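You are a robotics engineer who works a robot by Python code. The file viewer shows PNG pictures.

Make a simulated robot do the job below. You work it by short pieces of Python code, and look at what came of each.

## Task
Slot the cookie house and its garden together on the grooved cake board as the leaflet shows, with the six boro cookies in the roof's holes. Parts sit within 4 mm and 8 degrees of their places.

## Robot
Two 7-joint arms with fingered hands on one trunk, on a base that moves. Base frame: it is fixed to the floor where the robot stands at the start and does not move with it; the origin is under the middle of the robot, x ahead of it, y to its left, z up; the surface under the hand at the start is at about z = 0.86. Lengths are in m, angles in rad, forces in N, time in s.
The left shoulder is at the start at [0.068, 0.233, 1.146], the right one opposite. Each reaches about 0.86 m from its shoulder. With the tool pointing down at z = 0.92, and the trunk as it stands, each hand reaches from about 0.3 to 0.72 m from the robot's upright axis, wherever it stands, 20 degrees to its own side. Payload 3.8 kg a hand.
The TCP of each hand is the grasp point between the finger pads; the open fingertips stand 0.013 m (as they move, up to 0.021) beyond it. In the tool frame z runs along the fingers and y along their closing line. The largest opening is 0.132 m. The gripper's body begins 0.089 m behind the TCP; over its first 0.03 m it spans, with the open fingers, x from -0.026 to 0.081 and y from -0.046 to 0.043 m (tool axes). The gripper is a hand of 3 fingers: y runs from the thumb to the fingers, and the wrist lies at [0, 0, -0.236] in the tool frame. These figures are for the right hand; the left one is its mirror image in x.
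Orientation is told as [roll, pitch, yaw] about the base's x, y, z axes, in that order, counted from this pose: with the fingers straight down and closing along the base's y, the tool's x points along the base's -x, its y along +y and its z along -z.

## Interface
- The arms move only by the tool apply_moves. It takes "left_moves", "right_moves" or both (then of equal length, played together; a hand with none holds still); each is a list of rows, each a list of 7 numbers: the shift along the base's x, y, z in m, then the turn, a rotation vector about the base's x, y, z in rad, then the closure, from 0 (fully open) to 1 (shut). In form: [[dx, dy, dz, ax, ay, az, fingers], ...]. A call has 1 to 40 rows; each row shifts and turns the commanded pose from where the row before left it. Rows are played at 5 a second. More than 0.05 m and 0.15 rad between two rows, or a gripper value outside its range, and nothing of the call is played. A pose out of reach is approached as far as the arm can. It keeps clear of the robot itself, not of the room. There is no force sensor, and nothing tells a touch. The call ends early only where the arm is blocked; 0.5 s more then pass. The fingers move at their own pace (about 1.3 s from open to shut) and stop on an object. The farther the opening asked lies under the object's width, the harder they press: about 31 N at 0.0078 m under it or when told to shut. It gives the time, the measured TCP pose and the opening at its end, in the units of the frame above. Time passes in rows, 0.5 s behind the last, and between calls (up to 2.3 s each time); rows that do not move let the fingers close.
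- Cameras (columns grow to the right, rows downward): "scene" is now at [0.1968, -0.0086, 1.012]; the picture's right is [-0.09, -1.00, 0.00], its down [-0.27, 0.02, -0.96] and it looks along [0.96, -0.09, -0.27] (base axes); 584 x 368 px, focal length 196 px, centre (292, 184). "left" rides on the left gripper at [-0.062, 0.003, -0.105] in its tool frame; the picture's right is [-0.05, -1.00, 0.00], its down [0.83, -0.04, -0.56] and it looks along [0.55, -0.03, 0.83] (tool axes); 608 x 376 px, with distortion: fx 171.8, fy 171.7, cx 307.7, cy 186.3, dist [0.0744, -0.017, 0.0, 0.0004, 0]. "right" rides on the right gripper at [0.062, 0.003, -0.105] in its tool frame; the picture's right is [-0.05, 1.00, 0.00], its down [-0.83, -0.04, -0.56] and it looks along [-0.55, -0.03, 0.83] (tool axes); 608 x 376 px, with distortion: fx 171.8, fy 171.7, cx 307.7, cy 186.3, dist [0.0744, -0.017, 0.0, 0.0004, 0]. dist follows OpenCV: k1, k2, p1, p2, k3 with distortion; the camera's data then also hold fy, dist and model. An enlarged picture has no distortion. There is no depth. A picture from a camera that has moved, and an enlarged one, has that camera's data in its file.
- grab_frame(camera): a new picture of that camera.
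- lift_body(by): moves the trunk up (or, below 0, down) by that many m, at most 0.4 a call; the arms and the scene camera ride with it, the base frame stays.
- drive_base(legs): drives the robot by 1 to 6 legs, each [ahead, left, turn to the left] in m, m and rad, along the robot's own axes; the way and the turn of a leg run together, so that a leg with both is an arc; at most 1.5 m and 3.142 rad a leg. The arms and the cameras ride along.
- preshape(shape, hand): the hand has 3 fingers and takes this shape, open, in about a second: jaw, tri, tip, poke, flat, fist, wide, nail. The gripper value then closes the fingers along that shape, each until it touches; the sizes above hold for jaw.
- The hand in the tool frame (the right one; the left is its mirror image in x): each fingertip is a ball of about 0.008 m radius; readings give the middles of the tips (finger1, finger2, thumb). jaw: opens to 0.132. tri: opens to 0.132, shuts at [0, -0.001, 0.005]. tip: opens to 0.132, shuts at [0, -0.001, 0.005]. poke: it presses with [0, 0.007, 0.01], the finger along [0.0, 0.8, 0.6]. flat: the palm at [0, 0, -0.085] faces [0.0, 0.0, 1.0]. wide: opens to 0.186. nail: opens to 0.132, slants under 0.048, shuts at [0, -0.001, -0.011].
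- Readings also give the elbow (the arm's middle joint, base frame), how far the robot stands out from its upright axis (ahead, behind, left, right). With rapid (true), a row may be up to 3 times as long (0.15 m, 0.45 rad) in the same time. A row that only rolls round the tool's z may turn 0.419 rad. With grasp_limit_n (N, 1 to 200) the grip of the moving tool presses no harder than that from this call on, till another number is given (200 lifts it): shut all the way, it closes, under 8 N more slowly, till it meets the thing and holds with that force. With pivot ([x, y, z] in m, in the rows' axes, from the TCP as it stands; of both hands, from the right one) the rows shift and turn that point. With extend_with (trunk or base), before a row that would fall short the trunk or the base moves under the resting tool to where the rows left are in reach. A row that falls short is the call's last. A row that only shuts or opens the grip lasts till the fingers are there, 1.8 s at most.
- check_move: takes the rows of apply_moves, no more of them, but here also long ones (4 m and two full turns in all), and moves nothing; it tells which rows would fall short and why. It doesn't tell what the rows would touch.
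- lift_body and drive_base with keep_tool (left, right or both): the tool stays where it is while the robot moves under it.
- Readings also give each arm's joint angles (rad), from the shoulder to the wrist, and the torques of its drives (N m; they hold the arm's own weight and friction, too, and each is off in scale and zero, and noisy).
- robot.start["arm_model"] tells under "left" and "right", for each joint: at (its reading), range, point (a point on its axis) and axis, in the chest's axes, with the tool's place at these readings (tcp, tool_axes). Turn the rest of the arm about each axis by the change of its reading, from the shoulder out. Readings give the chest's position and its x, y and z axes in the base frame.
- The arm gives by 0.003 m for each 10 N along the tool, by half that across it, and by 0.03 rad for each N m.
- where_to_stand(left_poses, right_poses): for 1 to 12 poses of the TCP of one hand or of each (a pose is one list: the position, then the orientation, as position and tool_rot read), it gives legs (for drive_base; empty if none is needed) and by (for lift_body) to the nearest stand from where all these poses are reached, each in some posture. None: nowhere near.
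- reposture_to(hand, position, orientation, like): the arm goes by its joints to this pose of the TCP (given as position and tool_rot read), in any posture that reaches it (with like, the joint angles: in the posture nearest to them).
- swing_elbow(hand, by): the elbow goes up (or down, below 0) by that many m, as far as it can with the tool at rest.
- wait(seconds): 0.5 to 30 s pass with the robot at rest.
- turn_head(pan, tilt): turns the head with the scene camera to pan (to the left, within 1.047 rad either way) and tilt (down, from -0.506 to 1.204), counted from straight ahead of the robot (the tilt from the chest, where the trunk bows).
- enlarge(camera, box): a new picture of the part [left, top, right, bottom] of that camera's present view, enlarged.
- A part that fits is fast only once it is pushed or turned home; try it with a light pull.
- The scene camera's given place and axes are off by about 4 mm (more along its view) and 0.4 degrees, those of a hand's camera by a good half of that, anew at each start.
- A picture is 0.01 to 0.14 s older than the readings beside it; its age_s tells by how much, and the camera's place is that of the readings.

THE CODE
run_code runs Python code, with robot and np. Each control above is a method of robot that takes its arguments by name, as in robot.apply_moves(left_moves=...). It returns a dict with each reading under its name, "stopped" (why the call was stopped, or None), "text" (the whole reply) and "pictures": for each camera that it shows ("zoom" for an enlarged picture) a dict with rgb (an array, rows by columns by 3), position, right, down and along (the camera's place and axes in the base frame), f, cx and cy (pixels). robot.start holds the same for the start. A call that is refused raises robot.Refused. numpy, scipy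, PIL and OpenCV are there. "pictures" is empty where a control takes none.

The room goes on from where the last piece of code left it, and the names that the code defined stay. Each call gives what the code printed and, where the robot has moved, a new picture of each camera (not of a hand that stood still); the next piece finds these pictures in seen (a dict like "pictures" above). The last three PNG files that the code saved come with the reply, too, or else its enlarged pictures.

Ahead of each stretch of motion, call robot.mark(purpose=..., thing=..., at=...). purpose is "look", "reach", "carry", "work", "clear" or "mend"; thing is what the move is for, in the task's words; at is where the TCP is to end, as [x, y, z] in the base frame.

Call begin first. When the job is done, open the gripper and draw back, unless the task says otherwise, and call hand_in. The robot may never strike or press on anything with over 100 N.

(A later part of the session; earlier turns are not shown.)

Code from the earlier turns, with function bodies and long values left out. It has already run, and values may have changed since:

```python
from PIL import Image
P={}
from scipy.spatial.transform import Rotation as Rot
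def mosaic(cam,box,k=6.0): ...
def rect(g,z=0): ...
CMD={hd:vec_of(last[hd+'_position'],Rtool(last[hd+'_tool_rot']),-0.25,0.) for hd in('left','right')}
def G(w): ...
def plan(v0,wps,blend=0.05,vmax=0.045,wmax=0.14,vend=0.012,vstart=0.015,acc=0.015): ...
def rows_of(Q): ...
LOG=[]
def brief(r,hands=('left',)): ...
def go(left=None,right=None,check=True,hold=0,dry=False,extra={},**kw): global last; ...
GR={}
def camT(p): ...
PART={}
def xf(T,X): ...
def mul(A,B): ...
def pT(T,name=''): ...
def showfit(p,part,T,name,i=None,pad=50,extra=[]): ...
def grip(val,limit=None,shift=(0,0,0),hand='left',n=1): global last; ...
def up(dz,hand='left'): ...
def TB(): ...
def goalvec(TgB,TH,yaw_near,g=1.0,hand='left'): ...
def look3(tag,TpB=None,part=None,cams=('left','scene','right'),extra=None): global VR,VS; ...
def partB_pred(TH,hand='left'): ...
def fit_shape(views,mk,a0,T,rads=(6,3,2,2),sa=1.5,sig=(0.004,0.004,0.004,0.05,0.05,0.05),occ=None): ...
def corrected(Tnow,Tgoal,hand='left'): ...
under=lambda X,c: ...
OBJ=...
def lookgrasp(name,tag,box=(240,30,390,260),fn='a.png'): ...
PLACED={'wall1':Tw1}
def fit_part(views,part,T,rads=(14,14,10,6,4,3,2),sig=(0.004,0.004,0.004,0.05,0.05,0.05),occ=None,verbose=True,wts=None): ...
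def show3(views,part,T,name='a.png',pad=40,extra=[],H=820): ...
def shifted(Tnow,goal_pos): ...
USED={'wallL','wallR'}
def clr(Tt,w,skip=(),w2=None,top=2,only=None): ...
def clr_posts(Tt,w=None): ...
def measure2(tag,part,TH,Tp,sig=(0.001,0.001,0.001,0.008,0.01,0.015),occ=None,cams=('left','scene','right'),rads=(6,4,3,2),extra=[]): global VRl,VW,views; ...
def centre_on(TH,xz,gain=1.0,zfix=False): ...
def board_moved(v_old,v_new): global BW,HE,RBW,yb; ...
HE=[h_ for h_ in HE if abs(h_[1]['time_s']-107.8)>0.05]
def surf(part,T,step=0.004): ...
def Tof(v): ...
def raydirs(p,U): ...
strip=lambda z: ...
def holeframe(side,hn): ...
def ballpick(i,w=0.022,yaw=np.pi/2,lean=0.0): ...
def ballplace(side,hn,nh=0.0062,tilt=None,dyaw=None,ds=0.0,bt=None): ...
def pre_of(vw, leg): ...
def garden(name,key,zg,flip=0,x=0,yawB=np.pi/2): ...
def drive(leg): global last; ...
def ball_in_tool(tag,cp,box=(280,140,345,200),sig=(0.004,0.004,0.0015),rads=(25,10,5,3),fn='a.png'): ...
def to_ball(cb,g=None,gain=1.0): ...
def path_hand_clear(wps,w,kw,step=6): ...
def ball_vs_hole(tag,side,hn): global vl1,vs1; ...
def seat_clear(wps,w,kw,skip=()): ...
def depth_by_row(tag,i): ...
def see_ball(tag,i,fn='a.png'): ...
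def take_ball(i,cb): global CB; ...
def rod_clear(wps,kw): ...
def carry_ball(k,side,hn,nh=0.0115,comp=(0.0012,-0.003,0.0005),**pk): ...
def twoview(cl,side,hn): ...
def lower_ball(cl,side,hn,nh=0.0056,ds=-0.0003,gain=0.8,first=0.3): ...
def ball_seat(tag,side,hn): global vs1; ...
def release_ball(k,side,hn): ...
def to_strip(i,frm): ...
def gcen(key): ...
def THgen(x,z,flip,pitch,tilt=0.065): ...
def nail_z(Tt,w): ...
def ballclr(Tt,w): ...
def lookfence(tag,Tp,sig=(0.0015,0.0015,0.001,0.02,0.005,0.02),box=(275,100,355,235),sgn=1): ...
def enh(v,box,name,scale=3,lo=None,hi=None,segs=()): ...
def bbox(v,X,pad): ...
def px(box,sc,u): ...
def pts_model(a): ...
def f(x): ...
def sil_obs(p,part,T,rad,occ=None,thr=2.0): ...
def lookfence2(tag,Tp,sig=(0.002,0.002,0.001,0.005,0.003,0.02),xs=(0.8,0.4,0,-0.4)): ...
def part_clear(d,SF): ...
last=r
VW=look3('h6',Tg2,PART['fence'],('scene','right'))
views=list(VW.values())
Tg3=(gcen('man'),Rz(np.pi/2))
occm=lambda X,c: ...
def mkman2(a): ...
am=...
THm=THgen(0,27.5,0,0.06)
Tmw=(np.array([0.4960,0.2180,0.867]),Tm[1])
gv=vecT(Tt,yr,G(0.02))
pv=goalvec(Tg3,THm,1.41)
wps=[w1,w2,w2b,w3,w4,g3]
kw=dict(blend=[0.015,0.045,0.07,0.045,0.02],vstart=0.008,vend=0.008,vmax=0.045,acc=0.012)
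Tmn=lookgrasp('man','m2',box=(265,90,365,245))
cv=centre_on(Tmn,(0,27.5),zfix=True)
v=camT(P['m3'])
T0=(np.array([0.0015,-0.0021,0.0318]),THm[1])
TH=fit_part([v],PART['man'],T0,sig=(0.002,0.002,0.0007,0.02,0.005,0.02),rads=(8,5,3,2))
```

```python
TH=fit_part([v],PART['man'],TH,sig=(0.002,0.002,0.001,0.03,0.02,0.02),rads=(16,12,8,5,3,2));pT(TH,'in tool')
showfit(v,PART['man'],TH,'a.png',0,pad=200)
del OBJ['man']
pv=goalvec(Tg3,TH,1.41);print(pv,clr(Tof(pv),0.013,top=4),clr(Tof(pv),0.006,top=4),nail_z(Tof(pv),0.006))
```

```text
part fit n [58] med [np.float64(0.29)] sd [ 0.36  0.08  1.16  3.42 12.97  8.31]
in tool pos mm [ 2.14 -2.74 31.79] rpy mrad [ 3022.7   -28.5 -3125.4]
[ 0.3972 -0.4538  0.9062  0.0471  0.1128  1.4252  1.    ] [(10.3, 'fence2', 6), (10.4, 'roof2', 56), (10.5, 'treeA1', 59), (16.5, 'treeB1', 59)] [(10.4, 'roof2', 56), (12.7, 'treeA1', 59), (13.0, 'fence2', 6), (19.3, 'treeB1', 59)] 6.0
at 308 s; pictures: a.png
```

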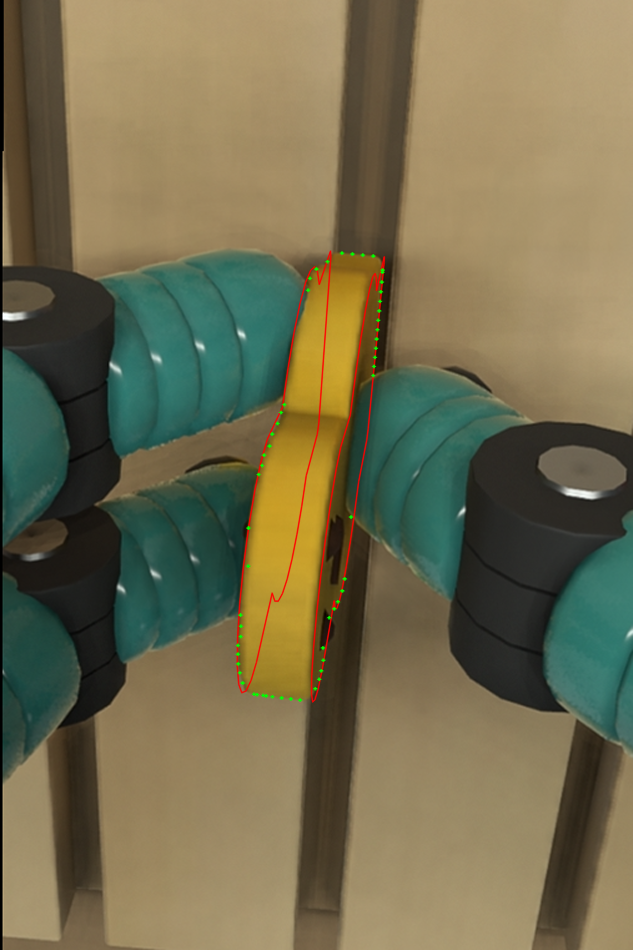

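```python
Rn=Rot.from_euler('xyz',[3.0227,-0.042,-3.1254]).as_matrix();c0=xf(TH,[0,0,0.0275]);TH=(c0-Rn@np.array([0,0,0.0275]),Rn);pT(TH,'TH')
Th=(Tg3[0]+[0,0,0.015],Tg3[1]);hv=goalvec(Th,TH,1.41);hv[:3]+=[0.0015,-0.0037,0.0005];print(hv)
c=CMD['left'].copy()
w1=c.copy();w1[2]=1.035;w1[1]-=0.01
w2=c+(hv-c)*0.8;w2[:3]=[0.372,-0.33,1.03]
w3=hv.copy();w3[:3]+=RBW@np.array([-0.008,-0.012,0]);w3[2]=1.005
w4=hv.copy();w4[:3]+=RBW@np.array([0,-0.007,0.018])
wps=[w1,w2,w3,w4,hv];kw=dict(blend=[0.045,0.08,0.04,0.009],vstart=0.012,vend=0.005,vmax=0.045,acc=0.01)
D,T_=plan(CMD['left'],wps,**kw)
SF=surf(PART['man'],TH)
for d in list(D[::30])[:-4]+list(D[-125::9]): print(d.round(3),clr(Tof(d),0.007,top=2),clr_posts(Tof(d)),part_clear(d,SF))
print(seat_clear(wps,0.007,kw))
go(left=wps,dry=True,**kw)
```

```text
TH pos mm [ 2.51 -2.73 31.77] rpy mrad [ 3022.7   -42.  -3125.4]
[ 0.3986 -0.4576  0.9218  0.0605  0.1106  1.4244  1.    ]
[ 0.498  0.216  0.918  0.05  -0.073 -0.222  1.   ] [] 65.0 ((446.8, 'treeB2'), np.float64(127.2), np.float64(510.5))
[ 0.498  0.213  0.949  0.05  -0.073 -0.222  1.   ] [] 64.5 ((445.2, 'treeB2'), np.float64(124.7), np.float64(506.7))
[ 0.498  0.211  0.979  0.05  -0.073 -0.222  1.   ] [] 64.7 ((445.6, 'treeB2'), np.float64(122.2), np.float64(503.7))
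[ 0.495  0.196  1.023  0.05  -0.07  -0.197  1.   ] [] 74.7 ((440.0, 'treeB2'), np.float64(109.7), np.float64(491.7))
[ 0.485  0.152  1.035  0.051 -0.058 -0.091  1.   ] [] 67.1 ((401.1, 'treeB2'), np.float64(69.2), np.float64(449.2))
[ 0.478  0.123  1.034  0.051 -0.05  -0.019  1.   ] [] 68.3 ((373.6, 'treeB2'), np.float64(44.0), np.float64(420.1))
[ 0.471  0.094  1.034  0.052 -0.042  0.053  1.   ] [] 69.7 ((346.4, 'treeB2'), np.float64(30.1), np.float64(390.3))
[ 0.464  0.064  1.034  0.052 -0.034  0.125  1.   ] [] 71.4 ((319.6, 'treeB2'), np.float64(35.9), np.float64(360.5))
[ 0.458  0.035  1.033  0.053 -0.026  0.197  1.   ] [] 72.9 ((292.8, 'treeB2'), np.float64(50.5), np.float64(331.0))
[ 0.451  0.006  1.033  0.053 -0.018  0.269  1.   ] [] 70.8 ((266.3, 'treeB2'), np.float64(36.3), np.float64(301.8))
[ 0.444 -0.023  1.033  0.054 -0.01   0.341  1.   ] [] 70.7 ((240.8, 'treeB2'), np.float64(39.5), np.float64(272.9))
[ 0.437 -0.052  1.033  0.054 -0.002  0.412  1.   ] [] 72.2 ((215.8, 'fence1'), np.float64(58.6), np.float64(244.5))
[ 0.43  -0.082  1.032  0.055  0.006  0.484  1.   ] [] 74.8 ((189.0, 'fence1'), np.float64(80.1), np.float64(216.7))
[ 0.423 -0.111  1.032  0.055  0.014  0.556  1.   ] [] 85.8 ((163.5, 'fence1'), np.float64(105.0), np.float64(189.8))
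[ 0.416 -0.14   1.032  0.055  0.022  0.628  1.   ] [(153.6, 'roof1', 68)] 105.7 ((138.9, 'fence1'), np.float64(131.8), np.float64(164.0))
[ 0.41  -0.169  1.031  0.056  0.03   0.7    1.   ] [(131.1, 'fence1', 68), (131.2, 'roof1', 68)] 130.9 ((116.8, 'fence1'), np.float64(159.2), np.float64(140.1))
[ 0.403 -0.199  1.031  0.056  0.038  0.772  1.   ] [(112.1, 'roof1', 68), (115.9, 'fence1', 68)] 159.0 ((99.3, 'fence1'), np.float64(183.4), np.float64(119.0))
[ 0.396 -0.228  1.031  0.057  0.046  0.844  1.   ] [(96.3, 'roof1', 68), (106.3, 'fence1', 45)] 188.9 ((86.8, 'roof1'), np.float64(209.1), np.float64(102.3))
[ 0.386 -0.272  1.03   0.058  0.058  0.952  1.   ] [(73.3, 'roof1', 68), (78.9, 'gable2', 68)] 236.1 ((65.7, 'roof1'), np.float64(249.4), np.float64(85.1))
[ 0.379 -0.385  1.02   0.059  0.088  1.226  1.   ] [(40.0, 'roof2', 67), (47.3, 'roof1', 67)] 342.5 ((28.9, 'roof2'), np.float64(348.1), np.float64(72.9))
[ 0.382 -0.416  1.014  0.06   0.097  1.3    1.   ] [(49.8, 'roof2', 67), (52.1, 'gable2', 67)] 366.6 ((35.0, 'roof2'), np.float64(374.4), np.float64(59.0))
[ 0.384 -0.425  1.013  0.06   0.099  1.322  1.   ] [(52.9, 'gable2', 67), (53.0, 'roof2', 67)] 373.5 ((37.5, 'roof2'), np.float64(382.1), np.float64(56.3))
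[ 0.385 -0.438  1.01   0.06   0.103  1.354  1.   ] [(55.7, 'gable2', 67), (56.2, 'roof2', 21)] 383.7 ((41.1, 'roof2'), np.float64(393.5), np.float64(54.3))
[ 0.387 -0.452  1.004  0.06   0.106  1.386  1.   ] [(56.9, 'roof2', 21), (58.2, 'gable2', 67)] 393.6 ((42.4, 'roof2'), np.float64(404.9), np.float64(53.3))
[ 0.39  -0.461  0.995  0.06   0.109  1.409  1.   ] [(53.5, 'roof2', 21), (59.2, 'gable2', 67)] 399.9 ((39.5, 'roof2'), np.float64(412.2), np.float64(52.3))
[ 0.392 -0.466  0.983  0.06   0.11   1.421  1.   ] [(45.8, 'roof2', 21), (56.6, 'gable2', 0)] 402.7 ((32.7, 'roof2'), np.float64(415.6), np.float64(50.9))
[ 0.393 -0.466  0.97   0.06   0.111  1.424  1.   ] [(35.1, 'roof2', 21), (46.6, 'treeB1', 57)] 402.3 ((24.8, 'roof2'), np.float64(415.4), np.float64(47.4))
[ 0.395 -0.466  0.961  0.06   0.111  1.424  1.   ] [(27.1, 'roof2', 21), (39.2, 'treeB1', 58)] 401.5 ((21.3, 'roof2'), np.float64(414.6), np.float64(44.6))
[ 0.396 -0.465  0.952  0.06   0.111  1.424  1.   ] [(19.9, 'roof2', 21), (31.7, 'treeB1', 59)] 400.8 ((18.9, 'roof2'), np.float64(413.7), np.float64(42.9))
[ 0.397 -0.465  0.946  0.06   0.111  1.424  1.   ] [(16.2, 'roof2', 0), (27.1, 'treeB1', 59)] 400.3 ((16.3, 'roof2'), np.float64(413.0), np.float64(42.5))
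[ 0.397 -0.464  0.942  0.06   0.111  1.424  1.   ] [(13.3, 'roof2', 0), (24.2, 'treeB1', 59)] 399.6 ((14.6, 'roof2'), np.float64(412.3), np.float64(42.3))
[ 0.398 -0.463  0.938  0.06   0.111  1.424  1.   ] [(10.7, 'roof2', 0), (21.7, 'treeB1', 59)] 398.7 ((13.4, 'roof2'), np.float64(411.4), np.float64(42.2))
[ 0.398 -0.462  0.934  0.06   0.111  1.424  1.   ] [(8.5, 'roof2', 0), (19.7, 'treeB1', 59)] 397.5 ((12.1, 'roof2'), np.float64(410.2), np.float64(42.4))
[ 0.398 -0.46   0.928  0.06   0.111  1.424  1.   ] [(6.6, 'roof2', 0), (17.7, 'treeB1', 59)] 395.5 ((11.0, 'roof2'), np.float64(408.2), np.float64(42.0))
27.6
24 rows; every row is in reach
left fingertips at the last pose, as now bent (base frame): [[0.389, -0.44, 0.919], [0.385, -0.464, 0.918], [0.405, -0.455, 0.917]]
at 308 s; pictures: scene
```

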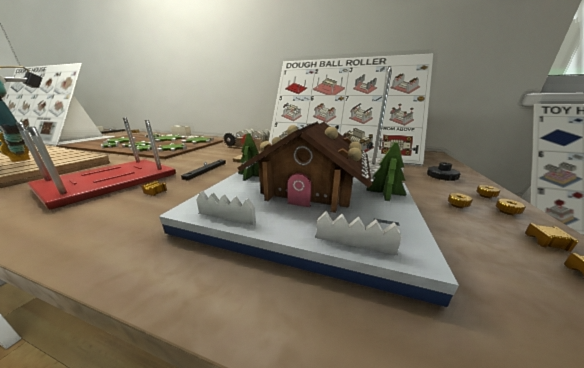

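```python
hv2=hv.copy();hv2[:3]+=RBW@np.array([0,-0.0025,-0.0005])
w4=hv.copy();w4[:3]+=RBW@np.array([-0.001,-0.011,0.016])
w3=hv.copy();w3[:3]+=RBW@np.array([-0.008,-0.014,0]);w3[2]=1.008
wps=[w1,w2,w3,w4,hv2]
D,T_=plan(CMD['left'],wps,**kw);e=np.array([-0.0015,0.0037,-0.0005,0,0,0,0])
print([clr(Tof(d+e),0.007,top=1)[0][0] for d in D[-70::6]],clr(Tof(hv2+e),0.007,top=3))
go(left=wps,**kw)
Tp=partB_pred(TH);pT(Tp,'pred')
T=measure2('n1',PART['man'],TH,Tp,sig=(0.002,0.002,0.002,0.02,0.04,0.03),rads=(10,6,4,3,2));pT(Tg3,'goal')
```

```text
[33.4, 28.5, 24.0, 19.8, 16.8, 15.1, 13.5, 11.9, 10.6, 9.3, 8.3, 7.5] [(7.6, 'roof2', 0), (18.9, 'treeB1', 59), (19.1, 'treeA1', 59)]
24 rows; t 313.1 stopped None
left meas [ 0.3956 -0.4562  0.9215  0.0589  0.1084  1.4214  0.0061] err mm/mrad [-2.6  3.8  0.2 -1.6 -2.3 -3. ] q [2.098, 0.747, -1.564, 1.855, -1.241, 1.36, 1.599]
pred pos mm [ -31.08 -102.6     5.24] rpy mrad [  -2.4    1.6 1567.8]
board fit: med 0.064 inl 28 / 28
left cam shift mm [-2.6   7.53  0.29]
board fit: med 0.039 inl 312 / 318
scene cam shift mm [-0.21 -1.08 -0.22]
board fit: med 0.048 inl 109 / 112
right cam shift mm [-0.71 -1.23  0.46]
by hand pos mm [-30.56 -99.58   7.4 ] rpy mrad [ -23.8   34.2 1570.5]
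part fit n [49, 24, 32] med [np.float64(0.42), np.float64(1.04), np.float64(0.96)] sd [0.18 0.22 0.19 5.54 5.31 9.94]
ALL pos mm [ -29.77 -101.29    7.04] rpy mrad [ -42.6   72.2 1577.4]
goal pos mm [ -30. -100.  -10.] rpy mrad [   0.     0.  1570.8]
at 313 s; pictures: scene, left, a.png
```

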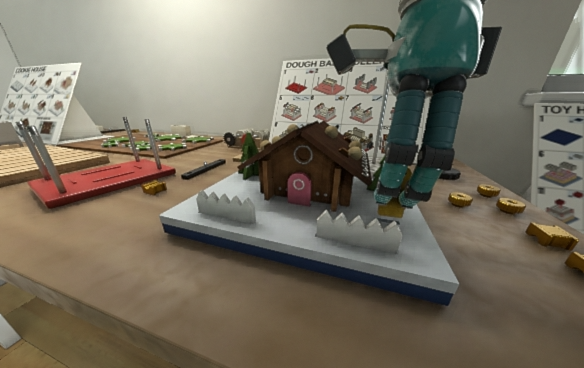

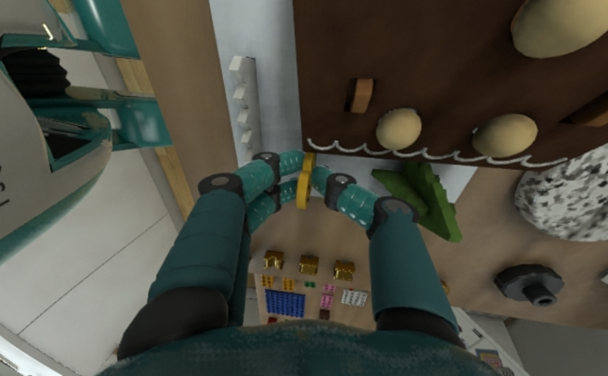

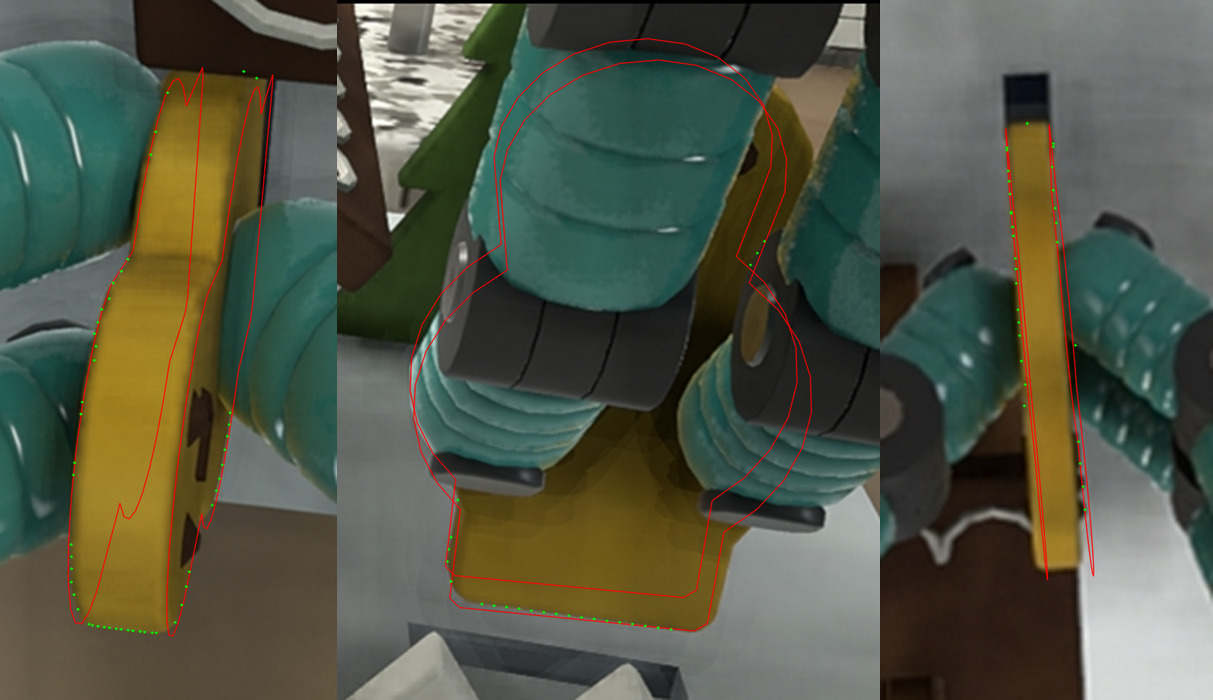

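```python
HE.pop()
vw=views[1:]
T=fit_part(vw,PART['man'],Tp,rads=(12,8,5,3,2),sig=(0.002,0.002,0.002,0.02,0.03,0.02));pT(T,'others')
am2,T3=fit_shape(vw,mkman2,am,T,rads=(6,4,3,2),sa=0.5,sig=(0.002,0.002,0.002,0.02,0.02,0.01));pT(T3,'shape')
gs=[np.vstack([rect(GR['man'])[:4],rect(GR['man'])[:1]])]
show3(vw,mkman2(am2),T3,H=900,extra=gs,pad=70)
```

```text
part fit n [37, 69] med [np.float64(0.38), np.float64(0.2)] sd [0.17 0.2  0.14 5.64 5.73 8.7 ]
others pos mm [ -29.8  -102.07    7.  ] rpy mrad [ -15.5   35.  1581.1]
shape n [40, 68] med 0.19 
 a [11.97 17.76 23.44 10.69 47.26  9.94 37.08] 
 sd [0.07 0.45 0.54 0.35 0.24 0.52 0.5 ]
shape pos mm [ -29.84 -101.61    7.02] rpy mrad [ -15.5   19.8 1584.5]
at 313 s; pictures: a.png
```

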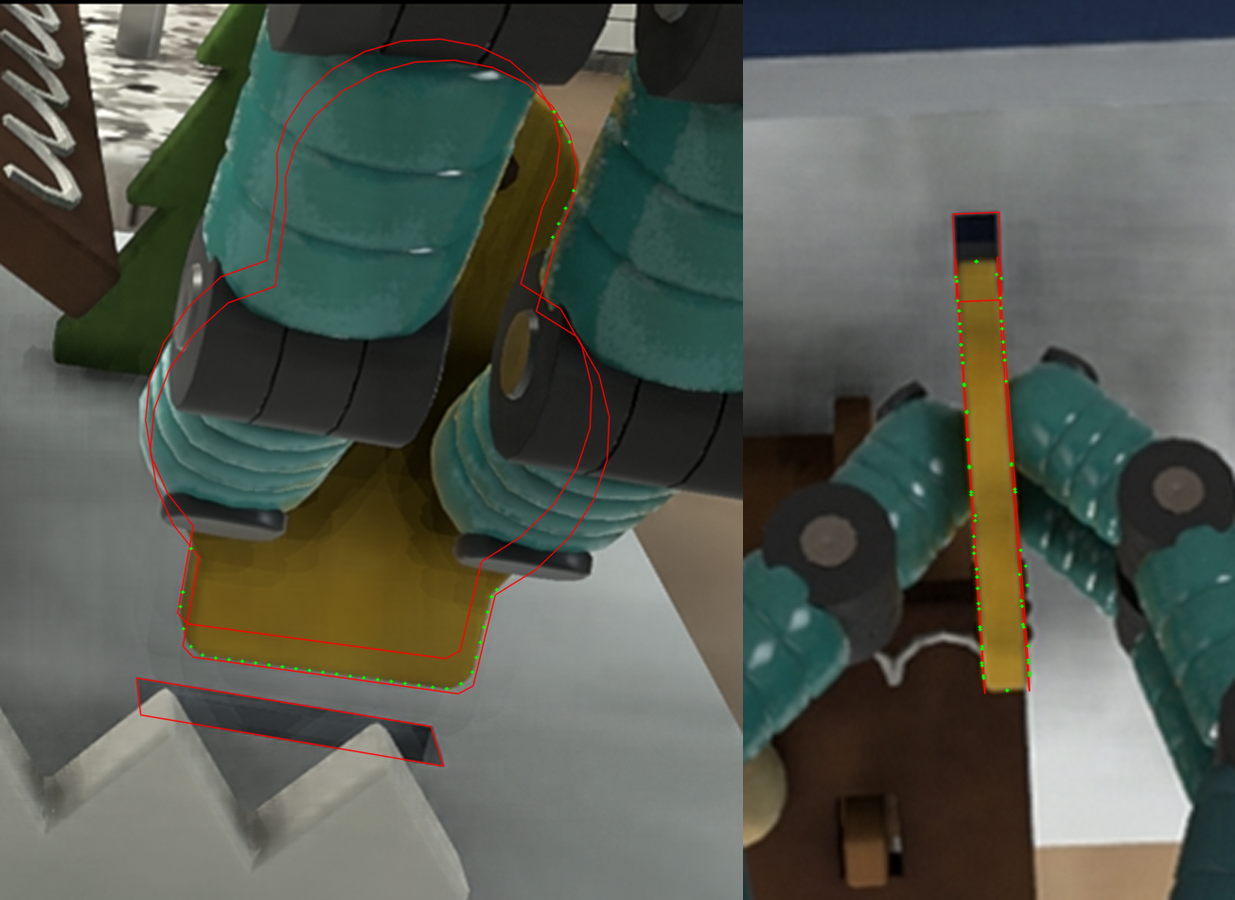

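```python
am3=am.copy();am3[0]=12.0;am3[3]=11.1;am3[4]=46.8;PART['man']=mkman2(am3)
T=fit_part(vw,PART['man'],T3,rads=(5,3,2),sig=(0.002,0.002,0.002,0.02,0.02,0.01));pT(T,'now')
v1=corrected(T,(Tg3[0]+[0,0,0.0118],Tg3[1]));print(v1-CMD['left'])
e2=np.r_[np.array(last['left_position'])-CMD['left'][:3],0,0,0,0]
print([clr(Tof(CMD['left']+(v1-CMD['left'])*s+e2),0.007,top=2) for s in (0,0.5,1)])
go(left=[v1],vstart=0.004,vend=0.004,vmax=0.004)
def mman(tag,Tp,rads=(8,5,3,2),sig=(0.0015,0.0015,0.002,0.01,0.012,0.01)):
    global VW,views
    VW=look3(tag,Tp,PART['man'],('scene','right'));views=list(VW.values())
    T=fit_part(views,PART['man'],Tp,rads=rads,occ=under,sig=np.array(sig)*0.5);pT(T,'man')
    show3(views,PART['man'],T,H=800,extra=gs,pad=70);return T
T=mman('n2',(Tg3[0]+[0,0,0.0118],Tg3[1]))
```

```text
part fit n [43, 73] med [np.float64(0.09), np.float64(0.22)] sd [0.11 0.19 0.12 5.39 3.75 7.36]
now pos mm [ -29.8  -101.61    7.  ] rpy mrad [ -15.9   22.3 1584.6]
[ 0.0004  0.0009 -0.0053  0.026   0.0113 -0.013   0.    ]
[[(7.9, 'roof2', 0), (20.0, 'treeB1', 59)], [(8.5, 'roof2', 0), (18.2, 'treeA1', 59)], [(9.2, 'roof2', 0), (16.2, 'treeA1', 59)]]
2 rows; t 313.8 stopped None
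left meas [ 0.3972 -0.4556  0.9181  0.0764  0.1234  1.4138  0.0061] err mm/mrad [ -1.4   3.6   2.2 -10.1   1.5   2.3] q [2.087, 0.73, -1.569, 1.826, -1.23, 1.375, 1.573]
board fit: med 0.034 inl 276 / 284
scene cam shift mm [-0.17 -1.15 -0.17]
board fit: med 0.043 inl 110 / 112
right cam shift mm [-0.76 -1.    0.29]
part fit n [39, 65] med [np.float64(0.28), np.float64(0.21)] sd [0.11 0.19 0.14 5.49 3.98 7.42]
man pos mm [ -29.22 -101.15    1.59] rpy mrad [   2.8    7.1 1572.3]
at 314 s; pictures: scene, left, a.png
```

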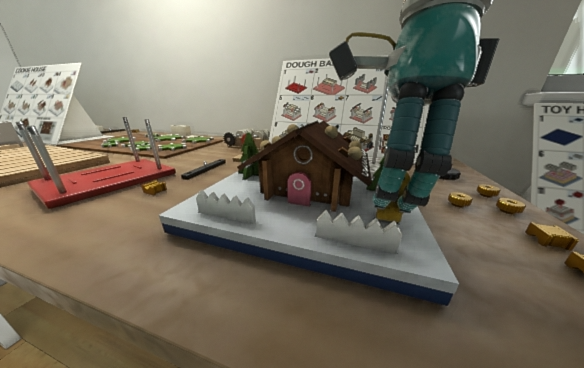

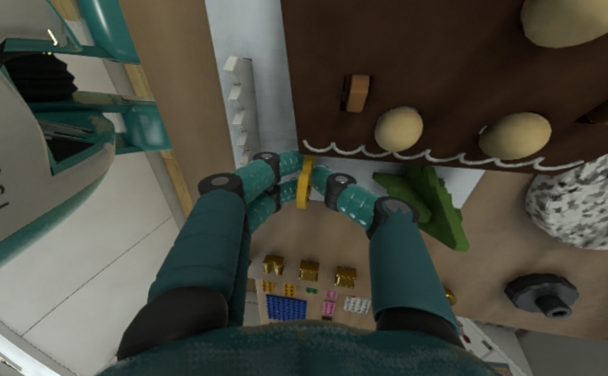

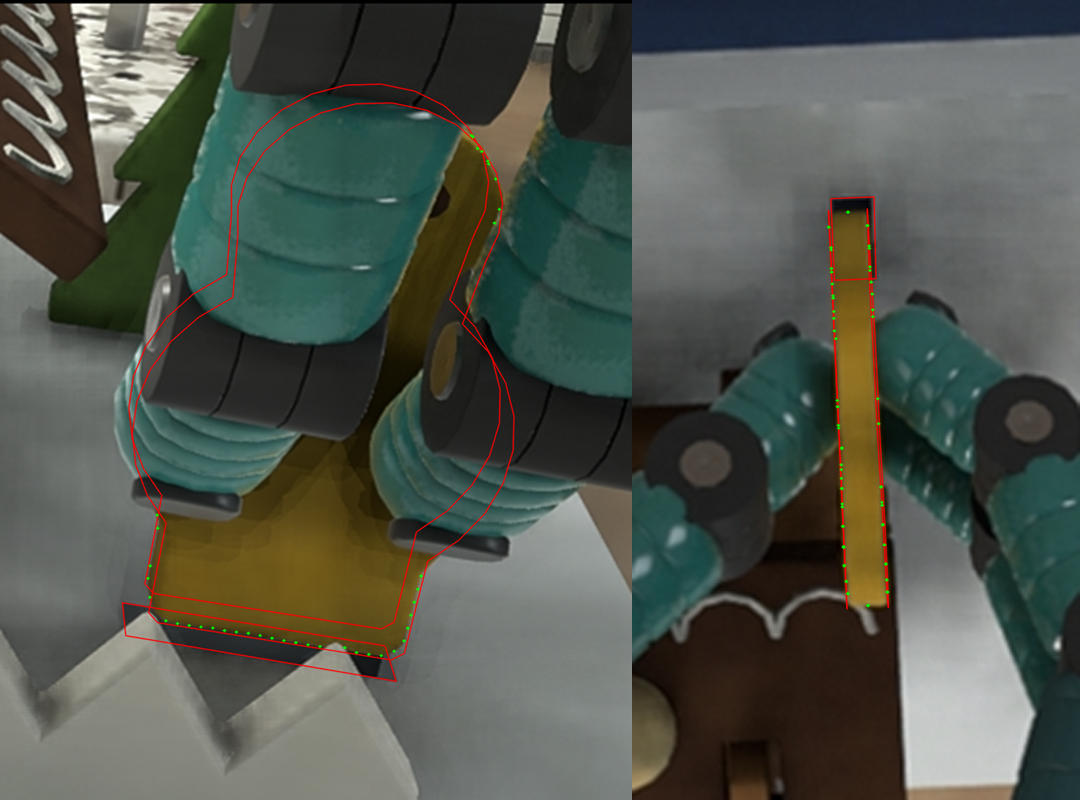

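```python
v2=shifted(T,Tg3[0]+[0.0001,0,0.0106])
go(left=[v2],vstart=0.004,vend=0.004)
T=mman('n3',(Tg3[0]+[0,0,0.0106],Tg3[1]))
```

```text
1 rows; t 314.3 stopped None
left meas [ 0.3958 -0.4538  0.9165  0.0764  0.1234  1.4138  0.0061] err mm/mrad [ -2.3   4.1   1.6 -10.1   1.5   2.3] q [2.086, 0.731, -1.571, 1.833, -1.232, 1.372, 1.578]
board fit: med 0.031 inl 274 / 280
scene cam shift mm [-0.19 -1.15 -0.17]
board fit: med 0.043 inl 108 / 108
right cam shift mm [-0.91 -1.32  0.41]
part fit n [31, 63] med [np.float64(0.11), np.float64(0.21)] sd [0.11 0.2  0.14 5.65 5.21 7.99]
man pos mm [ -30.89 -100.21    0.38] rpy mrad [   3.8    6.2 1572.4]
at 314 s; pictures: scene, a.png
```

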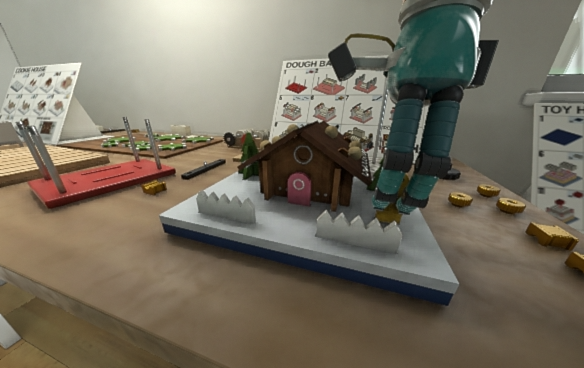

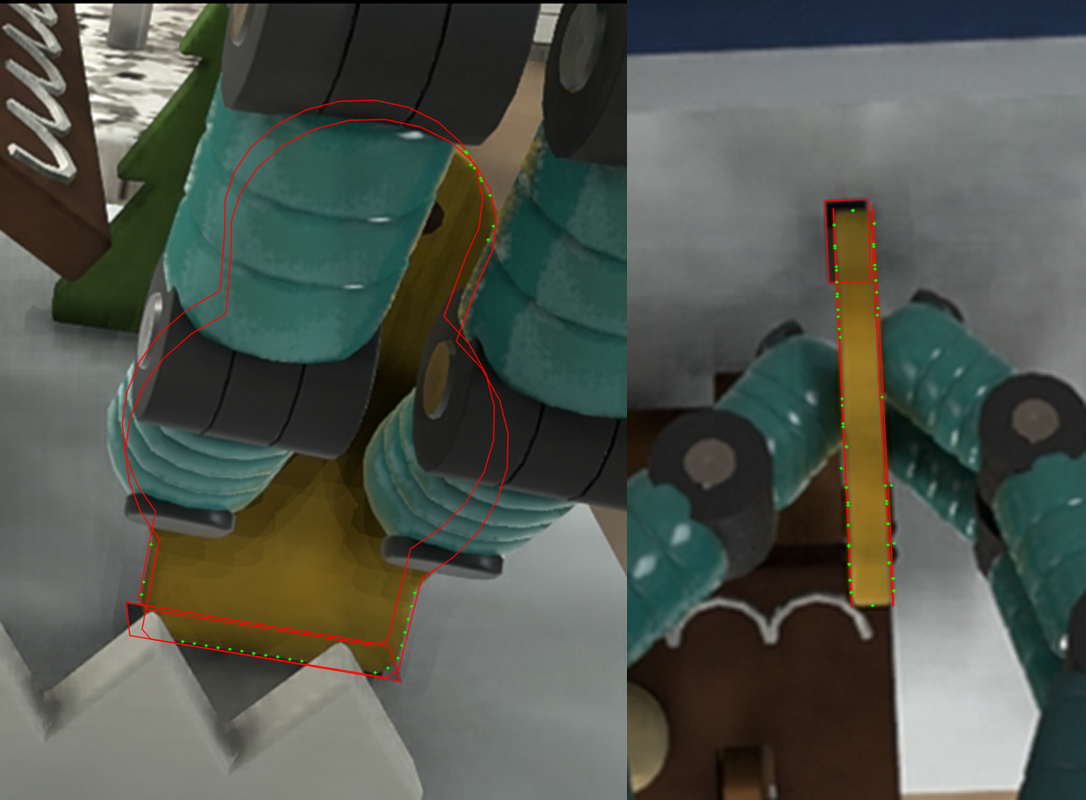

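```python
va=CMD['left'].copy();va[:3]+=RBW@np.array([0.00055,0.0001,-0.0003]);vb=va.copy();vb[2]-=0.003
r=robot.apply_moves(left_moves=rows_of(np.array([CMD['left'],va,vb])));last=r;CMD['left']=vb.copy();LOG.append(({hd:CMD[hd].copy() for hd in CMD},{a:b for a,b in r.items() if a!='pictures'}));brief(r,('left',))
USED.add('man')
T=mman('n4',(Tg3[0]+[0,0,0.0072],Tg3[1]))
```

```text
t 315.1 stopped None
left meas [ 0.398  -0.454   0.9104  0.0764  0.1234  1.4138  0.0066] err mm/mrad [ -0.7   3.9  -1.2 -10.1   1.5   2.3] q [2.079, 0.73, -1.574, 1.829, -1.239, 1.368, 1.574]
board fit: med 0.027 inl 265 / 267
scene cam shift mm [-0.26 -1.12 -0.16]
board fit: med 0.048 inl 99 / 100
right cam shift mm [-0.75 -1.28  0.5 ]
part fit n [11, 51] med [np.float64(0.09), np.float64(0.22)] sd [0.16 0.28 0.3  7.11 5.97 6.48]
man pos mm [-29.59 -99.8   -3.1 ] rpy mrad [   2.    12.3 1571.1]
at 315 s; pictures: scene, left, a.png
```

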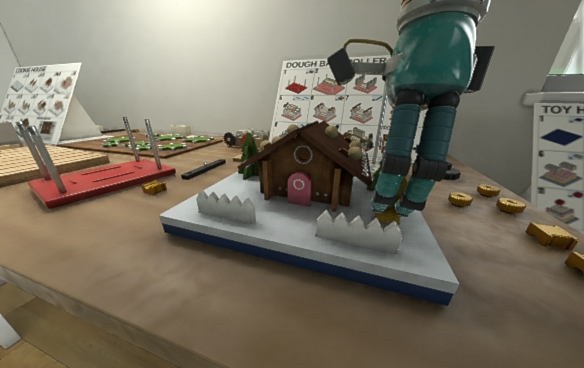

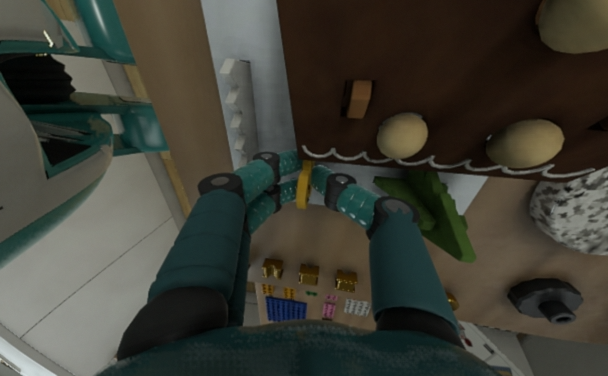

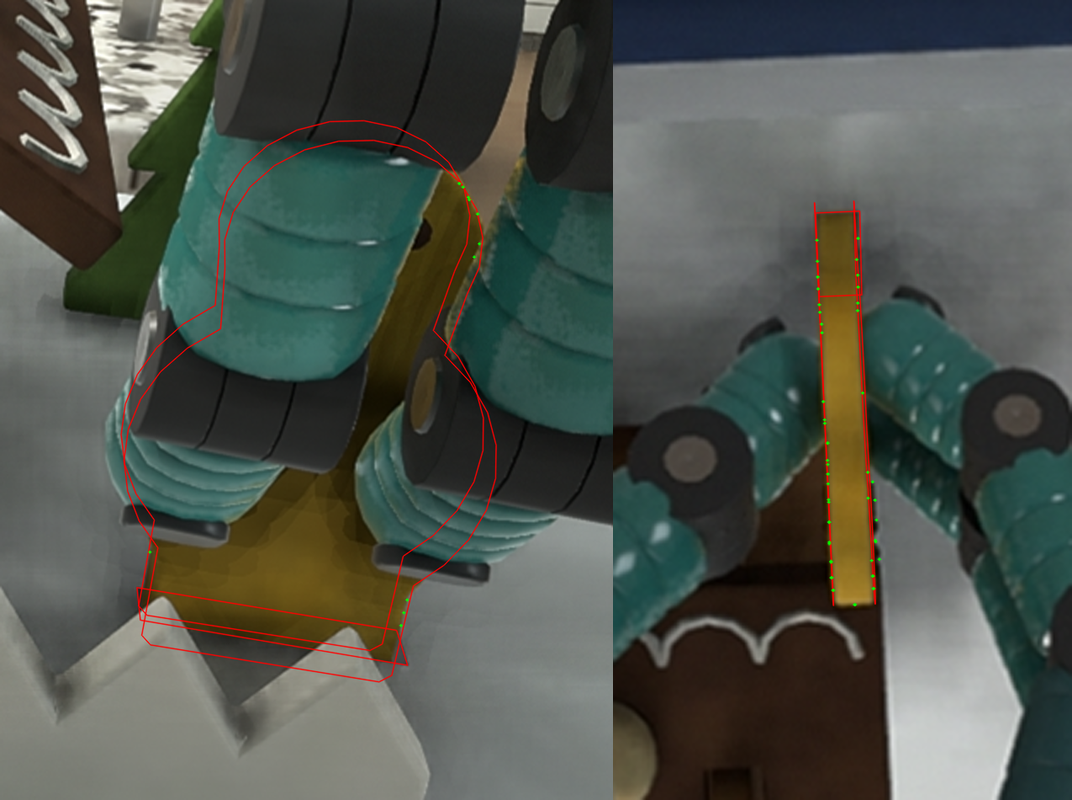

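```python
v3=CMD['left'].copy();v3[:3]+=RBW@np.array([-0.0001,0,-0.0058])
print(clr(Tof(v3+e2),0.013,top=4),nail_z(Tof(v3),0.007))
go(left=[v3],vstart=0.003,vend=0.003,vmax=0.003)
T=mman('n5',(Tg3[0]+[0,0,0.0012],Tg3[1]))
```

```text
[(10.0, 'fence2', 6), (10.2, 'treeA1', 59), (12.3, 'roof2', 56), (17.1, 'treeB1', 59)] 5.2
2 rows; t 315.8 stopped None
left meas [ 0.3977 -0.4547  0.905   0.0766  0.1244  1.4138  0.0066] err mm/mrad [-0.9  3.2 -0.8 -9.9  2.4  2.4] q [2.068, 0.726, -1.581, 1.829, -1.251, 1.36, 1.576]
board fit: med 0.032 inl 263 / 264
scene cam shift mm [-0.24 -1.09 -0.16]
board fit: med 0.04 inl 101 / 101
right cam shift mm [-0.73 -1.23  0.54]
part fit n [9, 46] med [np.float64(0.29), np.float64(0.26)] sd [0.44 0.35 0.3  8.79 8.99 6.59]
man pos mm [-29.63 -98.81  -9.18] rpy mrad [   6.6   -0.1 1570.5]
at 316 s; pictures: scene, left, a.png
```

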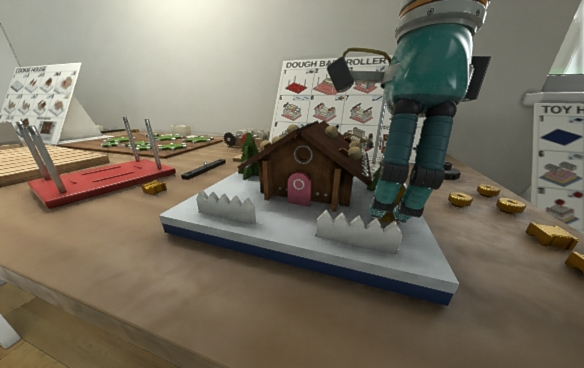

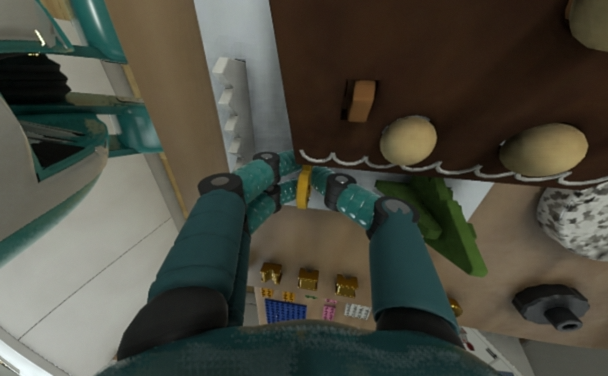

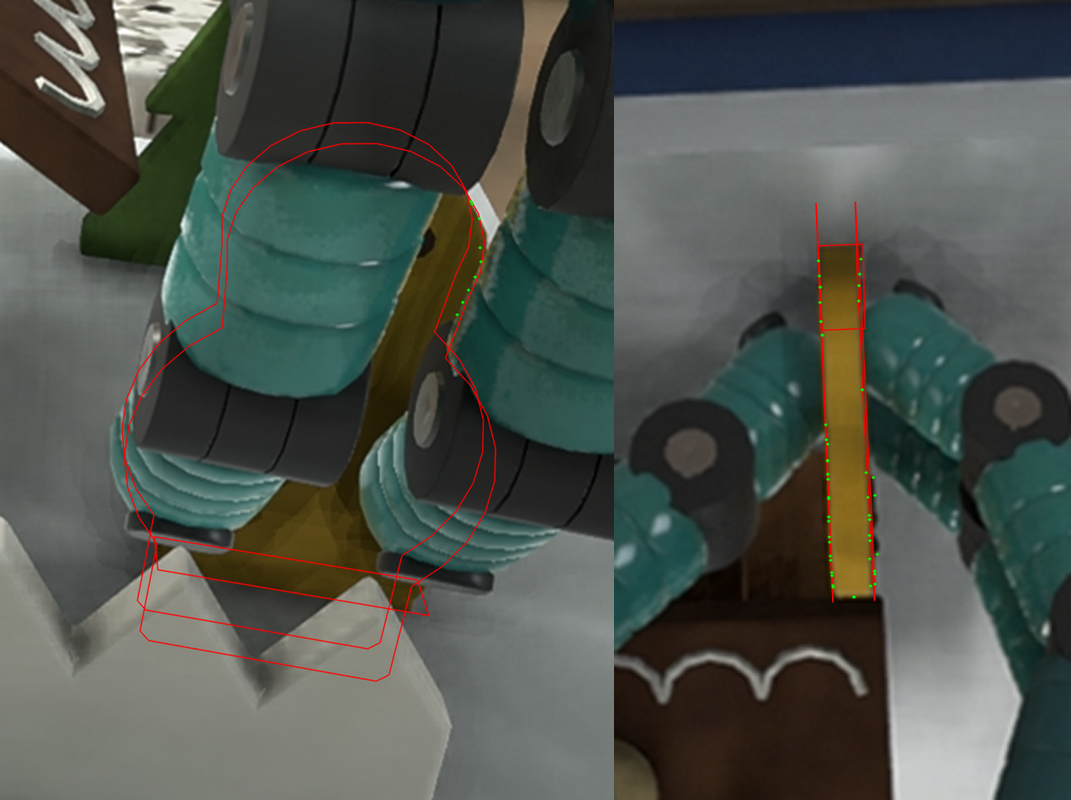

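```python
robot.mark(purpose='clear',thing='gingerbread man',at=[0.39,-0.21,1.08])
grip(G(0.014))
T=mman('n6',Tg3,rads=(5,3,2))
OBJ['man']=('man',mul(TB(),Tg3))
c=CMD['left'].copy();e2=np.r_[np.array(last['left_position'])-c[:3],0,0,0,0]
w1=c.copy();w1[:3]+=RBW@np.array([0,-0.011,0.018])
w2=c.copy();w2[:3]+=RBW@np.array([0,-0.014,0.06])
w3=c.copy();w3[:3]+=RBW@np.array([-0.006,-0.008,0]);w3[2]=1.07;w3[6]=0.8
w4=np.array([0.39,-0.21,1.085,0,0,1.0,0.0])
wps=[w1,w2,w3,w4];kw=dict(blend=[0.009,0.02,0.05],vstart=0.006,vend=0.01,vmax=0.04,acc=0.008)
D,T_=plan(CMD['left'],wps,**kw)
for d in list(D[:110:8])+list(D[110::30]): print(d.round(3),clr(Tof(d+e2),0.132*(1-d[6]),top=3))
print(seat_clear(wps,0.02,kw));go(left=wps,dry=True,**kw)
```

```text
t 317.1 stopped None
left meas [ 0.3977 -0.4548  0.9054  0.0764  0.1234  1.4138  0.0126] err mm/mrad [ -0.9   3.1  -0.4 -10.1   1.5   2.3] q [2.07, 0.726, -1.581, 1.831, -1.251, 1.36, 1.576]
[[-0.0119, 0.0152, 0.0046], [0.0118, 0.0133, 0.0046], [-0.0004, -0.0148, 0.0033]]
board fit: med 0.026 inl 261 / 263
scene cam shift mm [-0.24 -1.07 -0.24]
board fit: med 0.037 inl 98 / 99
right cam shift mm [-0.71 -1.24  0.53]
part fit n [12, 60] med [np.float64(0.3), np.float64(0.26)] sd [ 0.42  0.3   0.29  7.43  8.97 11.54]
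man pos mm [-29.83 -99.68 -10.23] rpy mrad [   1.5    0.3 1576.5]
[ 0.399 -0.458  0.906  0.086  0.122  1.411  0.894] [(2.6, 'man', 0), (7.9, 'treeA1', 59), (11.1, 'fence2', 6)]
[ 0.398 -0.462  0.913  0.086  0.122  1.411  0.894] [(2.6, 'man', 0), (10.7, 'treeA1', 59), (14.1, 'fence2', 6)]
[ 0.397 -0.465  0.918  0.086  0.122  1.411  0.894] [(2.6, 'man', 0), (13.7, 'treeA1', 59), (14.0, 'roof2', 1)]
[ 0.397 -0.467  0.921  0.086  0.122  1.411  0.894] [(2.6, 'man', 0), (13.7, 'roof2', 0), (14.8, 'treeB1', 59)]
[ 0.397 -0.468  0.924  0.086  0.122  1.411  0.894] [(2.6, 'man', 0), (13.5, 'roof2', 0), (15.1, 'treeB1', 59)]
[ 0.397 -0.469  0.928  0.086  0.122  1.411  0.894] [(2.6, 'man', 0), (13.5, 'roof2', 0), (15.9, 'treeB1', 59)]
[ 0.397 -0.469  0.931  0.086  0.122  1.411  0.894] [(2.6, 'man', 0), (13.8, 'roof2', 0), (17.1, 'treeB1', 59)]
[ 0.397 -0.47   0.938  0.086  0.122  1.411  0.894] [(3.0, 'man', 0), (15.4, 'roof2', 0), (20.1, 'treeB1', 59)]
[ 0.397 -0.47   0.946  0.086  0.122  1.411  0.894] [(7.1, 'man', 0), (19.4, 'roof2', 0), (25.1, 'treeB1', 59)]
[ 0.396 -0.471  0.954  0.086  0.122  1.411  0.893] [(13.8, 'man', 0), (24.6, 'roof2', 21), (30.9, 'treeB1', 58)]
[ 0.396 -0.471  0.962  0.086  0.122  1.411  0.891] [(19.9, 'man', 67), (30.3, 'roof2', 21), (36.7, 'treeB1', 57)]
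[ 0.396 -0.471  0.97   0.086  0.122  1.411  0.887] [(26.2, 'man', 67), (36.8, 'roof2', 21), (42.4, 'treeB1', 56)]
[ 0.396 -0.471  0.979  0.086  0.122  1.411  0.882] [(33.2, 'man', 67), (43.5, 'roof2', 21), (48.1, 'treeB1', 55)]
[ 0.395 -0.47   0.987  0.086  0.122  1.411  0.875] [(40.5, 'man', 67), (50.1, 'roof2', 21), (53.8, 'treeB1', 54)]
[ 0.395 -0.47   0.993  0.086  0.122  1.411  0.87 ] [(46.1, 'man', 67), (55.0, 'roof2', 21), (57.7, 'treeB1', 50)]
[ 0.393 -0.467  1.028  0.086  0.122  1.411  0.837] [(78.3, 'treeB1', 68), (78.9, 'man', 67), (79.5, 'gable2', 67)]
[ 0.391 -0.429  1.071  0.074  0.105  1.354  0.689] [(98.6, 'roof2', 67), (121.8, 'man', 68), (144.8, 'fence2', 45)]
[ 0.391 -0.391  1.074  0.061  0.087  1.292  0.568] [(83.8, 'roof2', 67), (89.5, 'gable2', 67)]
[ 0.391 -0.361  1.076  0.051  0.072  1.244  0.474] [(79.5, 'roof2', 67), (80.6, 'roof1', 67), (83.9, 'gable2', 67)]
[ 0.391 -0.331  1.078  0.041  0.058  1.195  0.38 ] [(81.0, 'roof1', 68)]
[ 0.39  -0.301  1.08   0.031  0.044  1.147  0.286] [(88.0, 'roof1', 68)]
[ 0.39  -0.271  1.081  0.021  0.029  1.098  0.191] [(100.8, 'roof1', 68)]
[ 0.39  -0.241  1.083  0.011  0.015  1.05   0.097] [(115.7, 'roof1', 68)]
[ 0.39  -0.211  1.085  0.     0.     1.002  0.003] []
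30.1
15 rows; every row is in reach
left fingertips at the last pose, as now bent (base frame): [[0.382, -0.188, 1.08], [0.37, -0.209, 1.08], [0.401, -0.214, 1.081]]
at 317 s; pictures: scene, left, a.png
```

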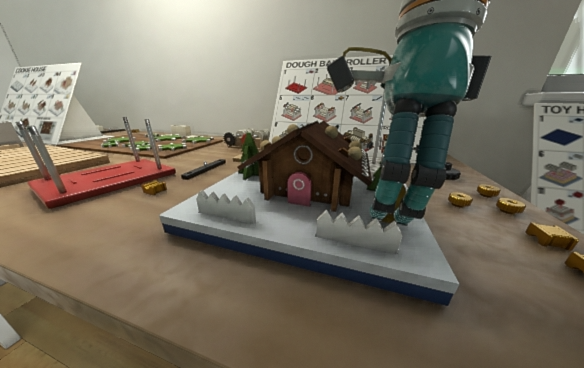

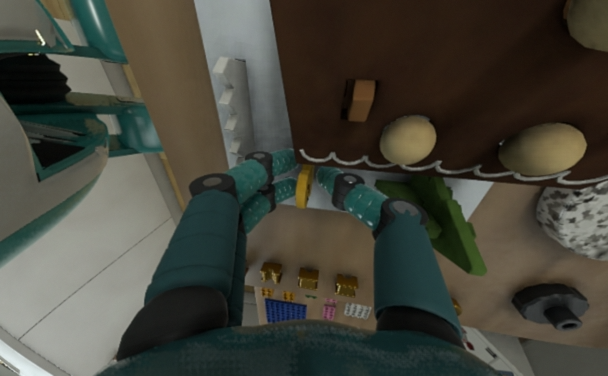

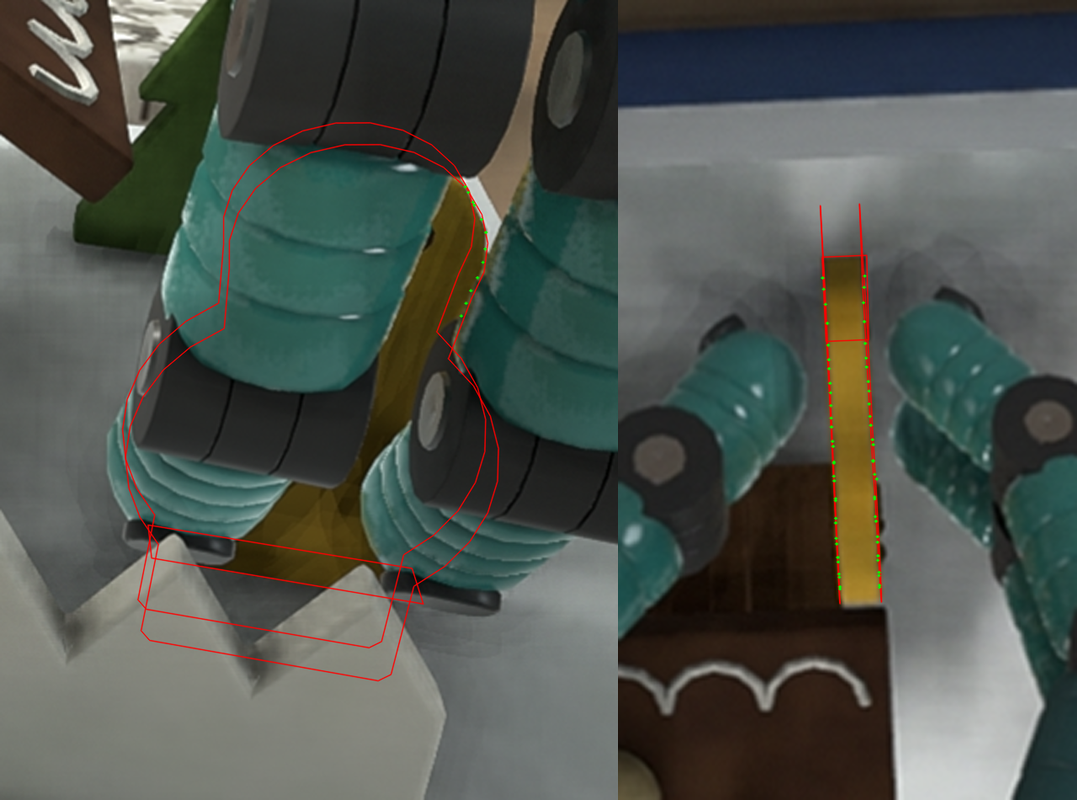

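```python
PLACED['man']=T
go(left=wps,**kw)
ps=mosaic('scene',[150,100,470,315]);Image.fromarray(ps['rgb']).resize((1400,int(1400*ps['rgb'].shape[0]/ps['rgb'].shape[1])),Image.LANCZOS).save('a.png')
print(last['text'][:700])
```

```text
15 rows; t 320.6 stopped None
left meas [ 0.3874 -0.2073  1.084  -0.0077 -0.001   1.001   0.1315] err mm/mrad [-2.6  2.7 -1.  -7.7 -1.   1. ] q [2.166, 1.672, -1.216, 2.299, -0.977, 1.709, 0.862]
time_s: 320.6
left_position: [0.3874, -0.2073, 1.084]
left_tool_rot: [-0.005, 0.006, 1.001]
left_width: 0.1315
left_shape: jaw
left_fingertips: [[-0.012, 0.0736, 0.0048], [0.0117, 0.0738, 0.0049], [-0.0004, -0.0754, 0.0045]]
left_joint angles: [2.166, 1.672, -1.216, 2.299, -0.977, 1.709, 0.862]
left_joint torques: [5.52, -0.02, 4.86, -2.46, 0.11, 0.02, 0.3]
left_elbow: [0.3224, 0.0815, 1.2599]
right_position: [0.358, -0.761, 1.0274]
right_tool_rot: [-0.002, -0.261, 1.399]
right_width: 0.132
right_shape: jaw
right_fingertips: [[0.0117, 0.0741, 0.0052], [-0.0107, 0.0741, 0.0045], [0.0002, -0.0755, 0.0034]]
right_joint angles: [1.459, 1.578, -0.759, 1.892, 2.005, -1.627, -2.471]
right_joint tor
at 321 s; pictures: scene, left, a.png
```

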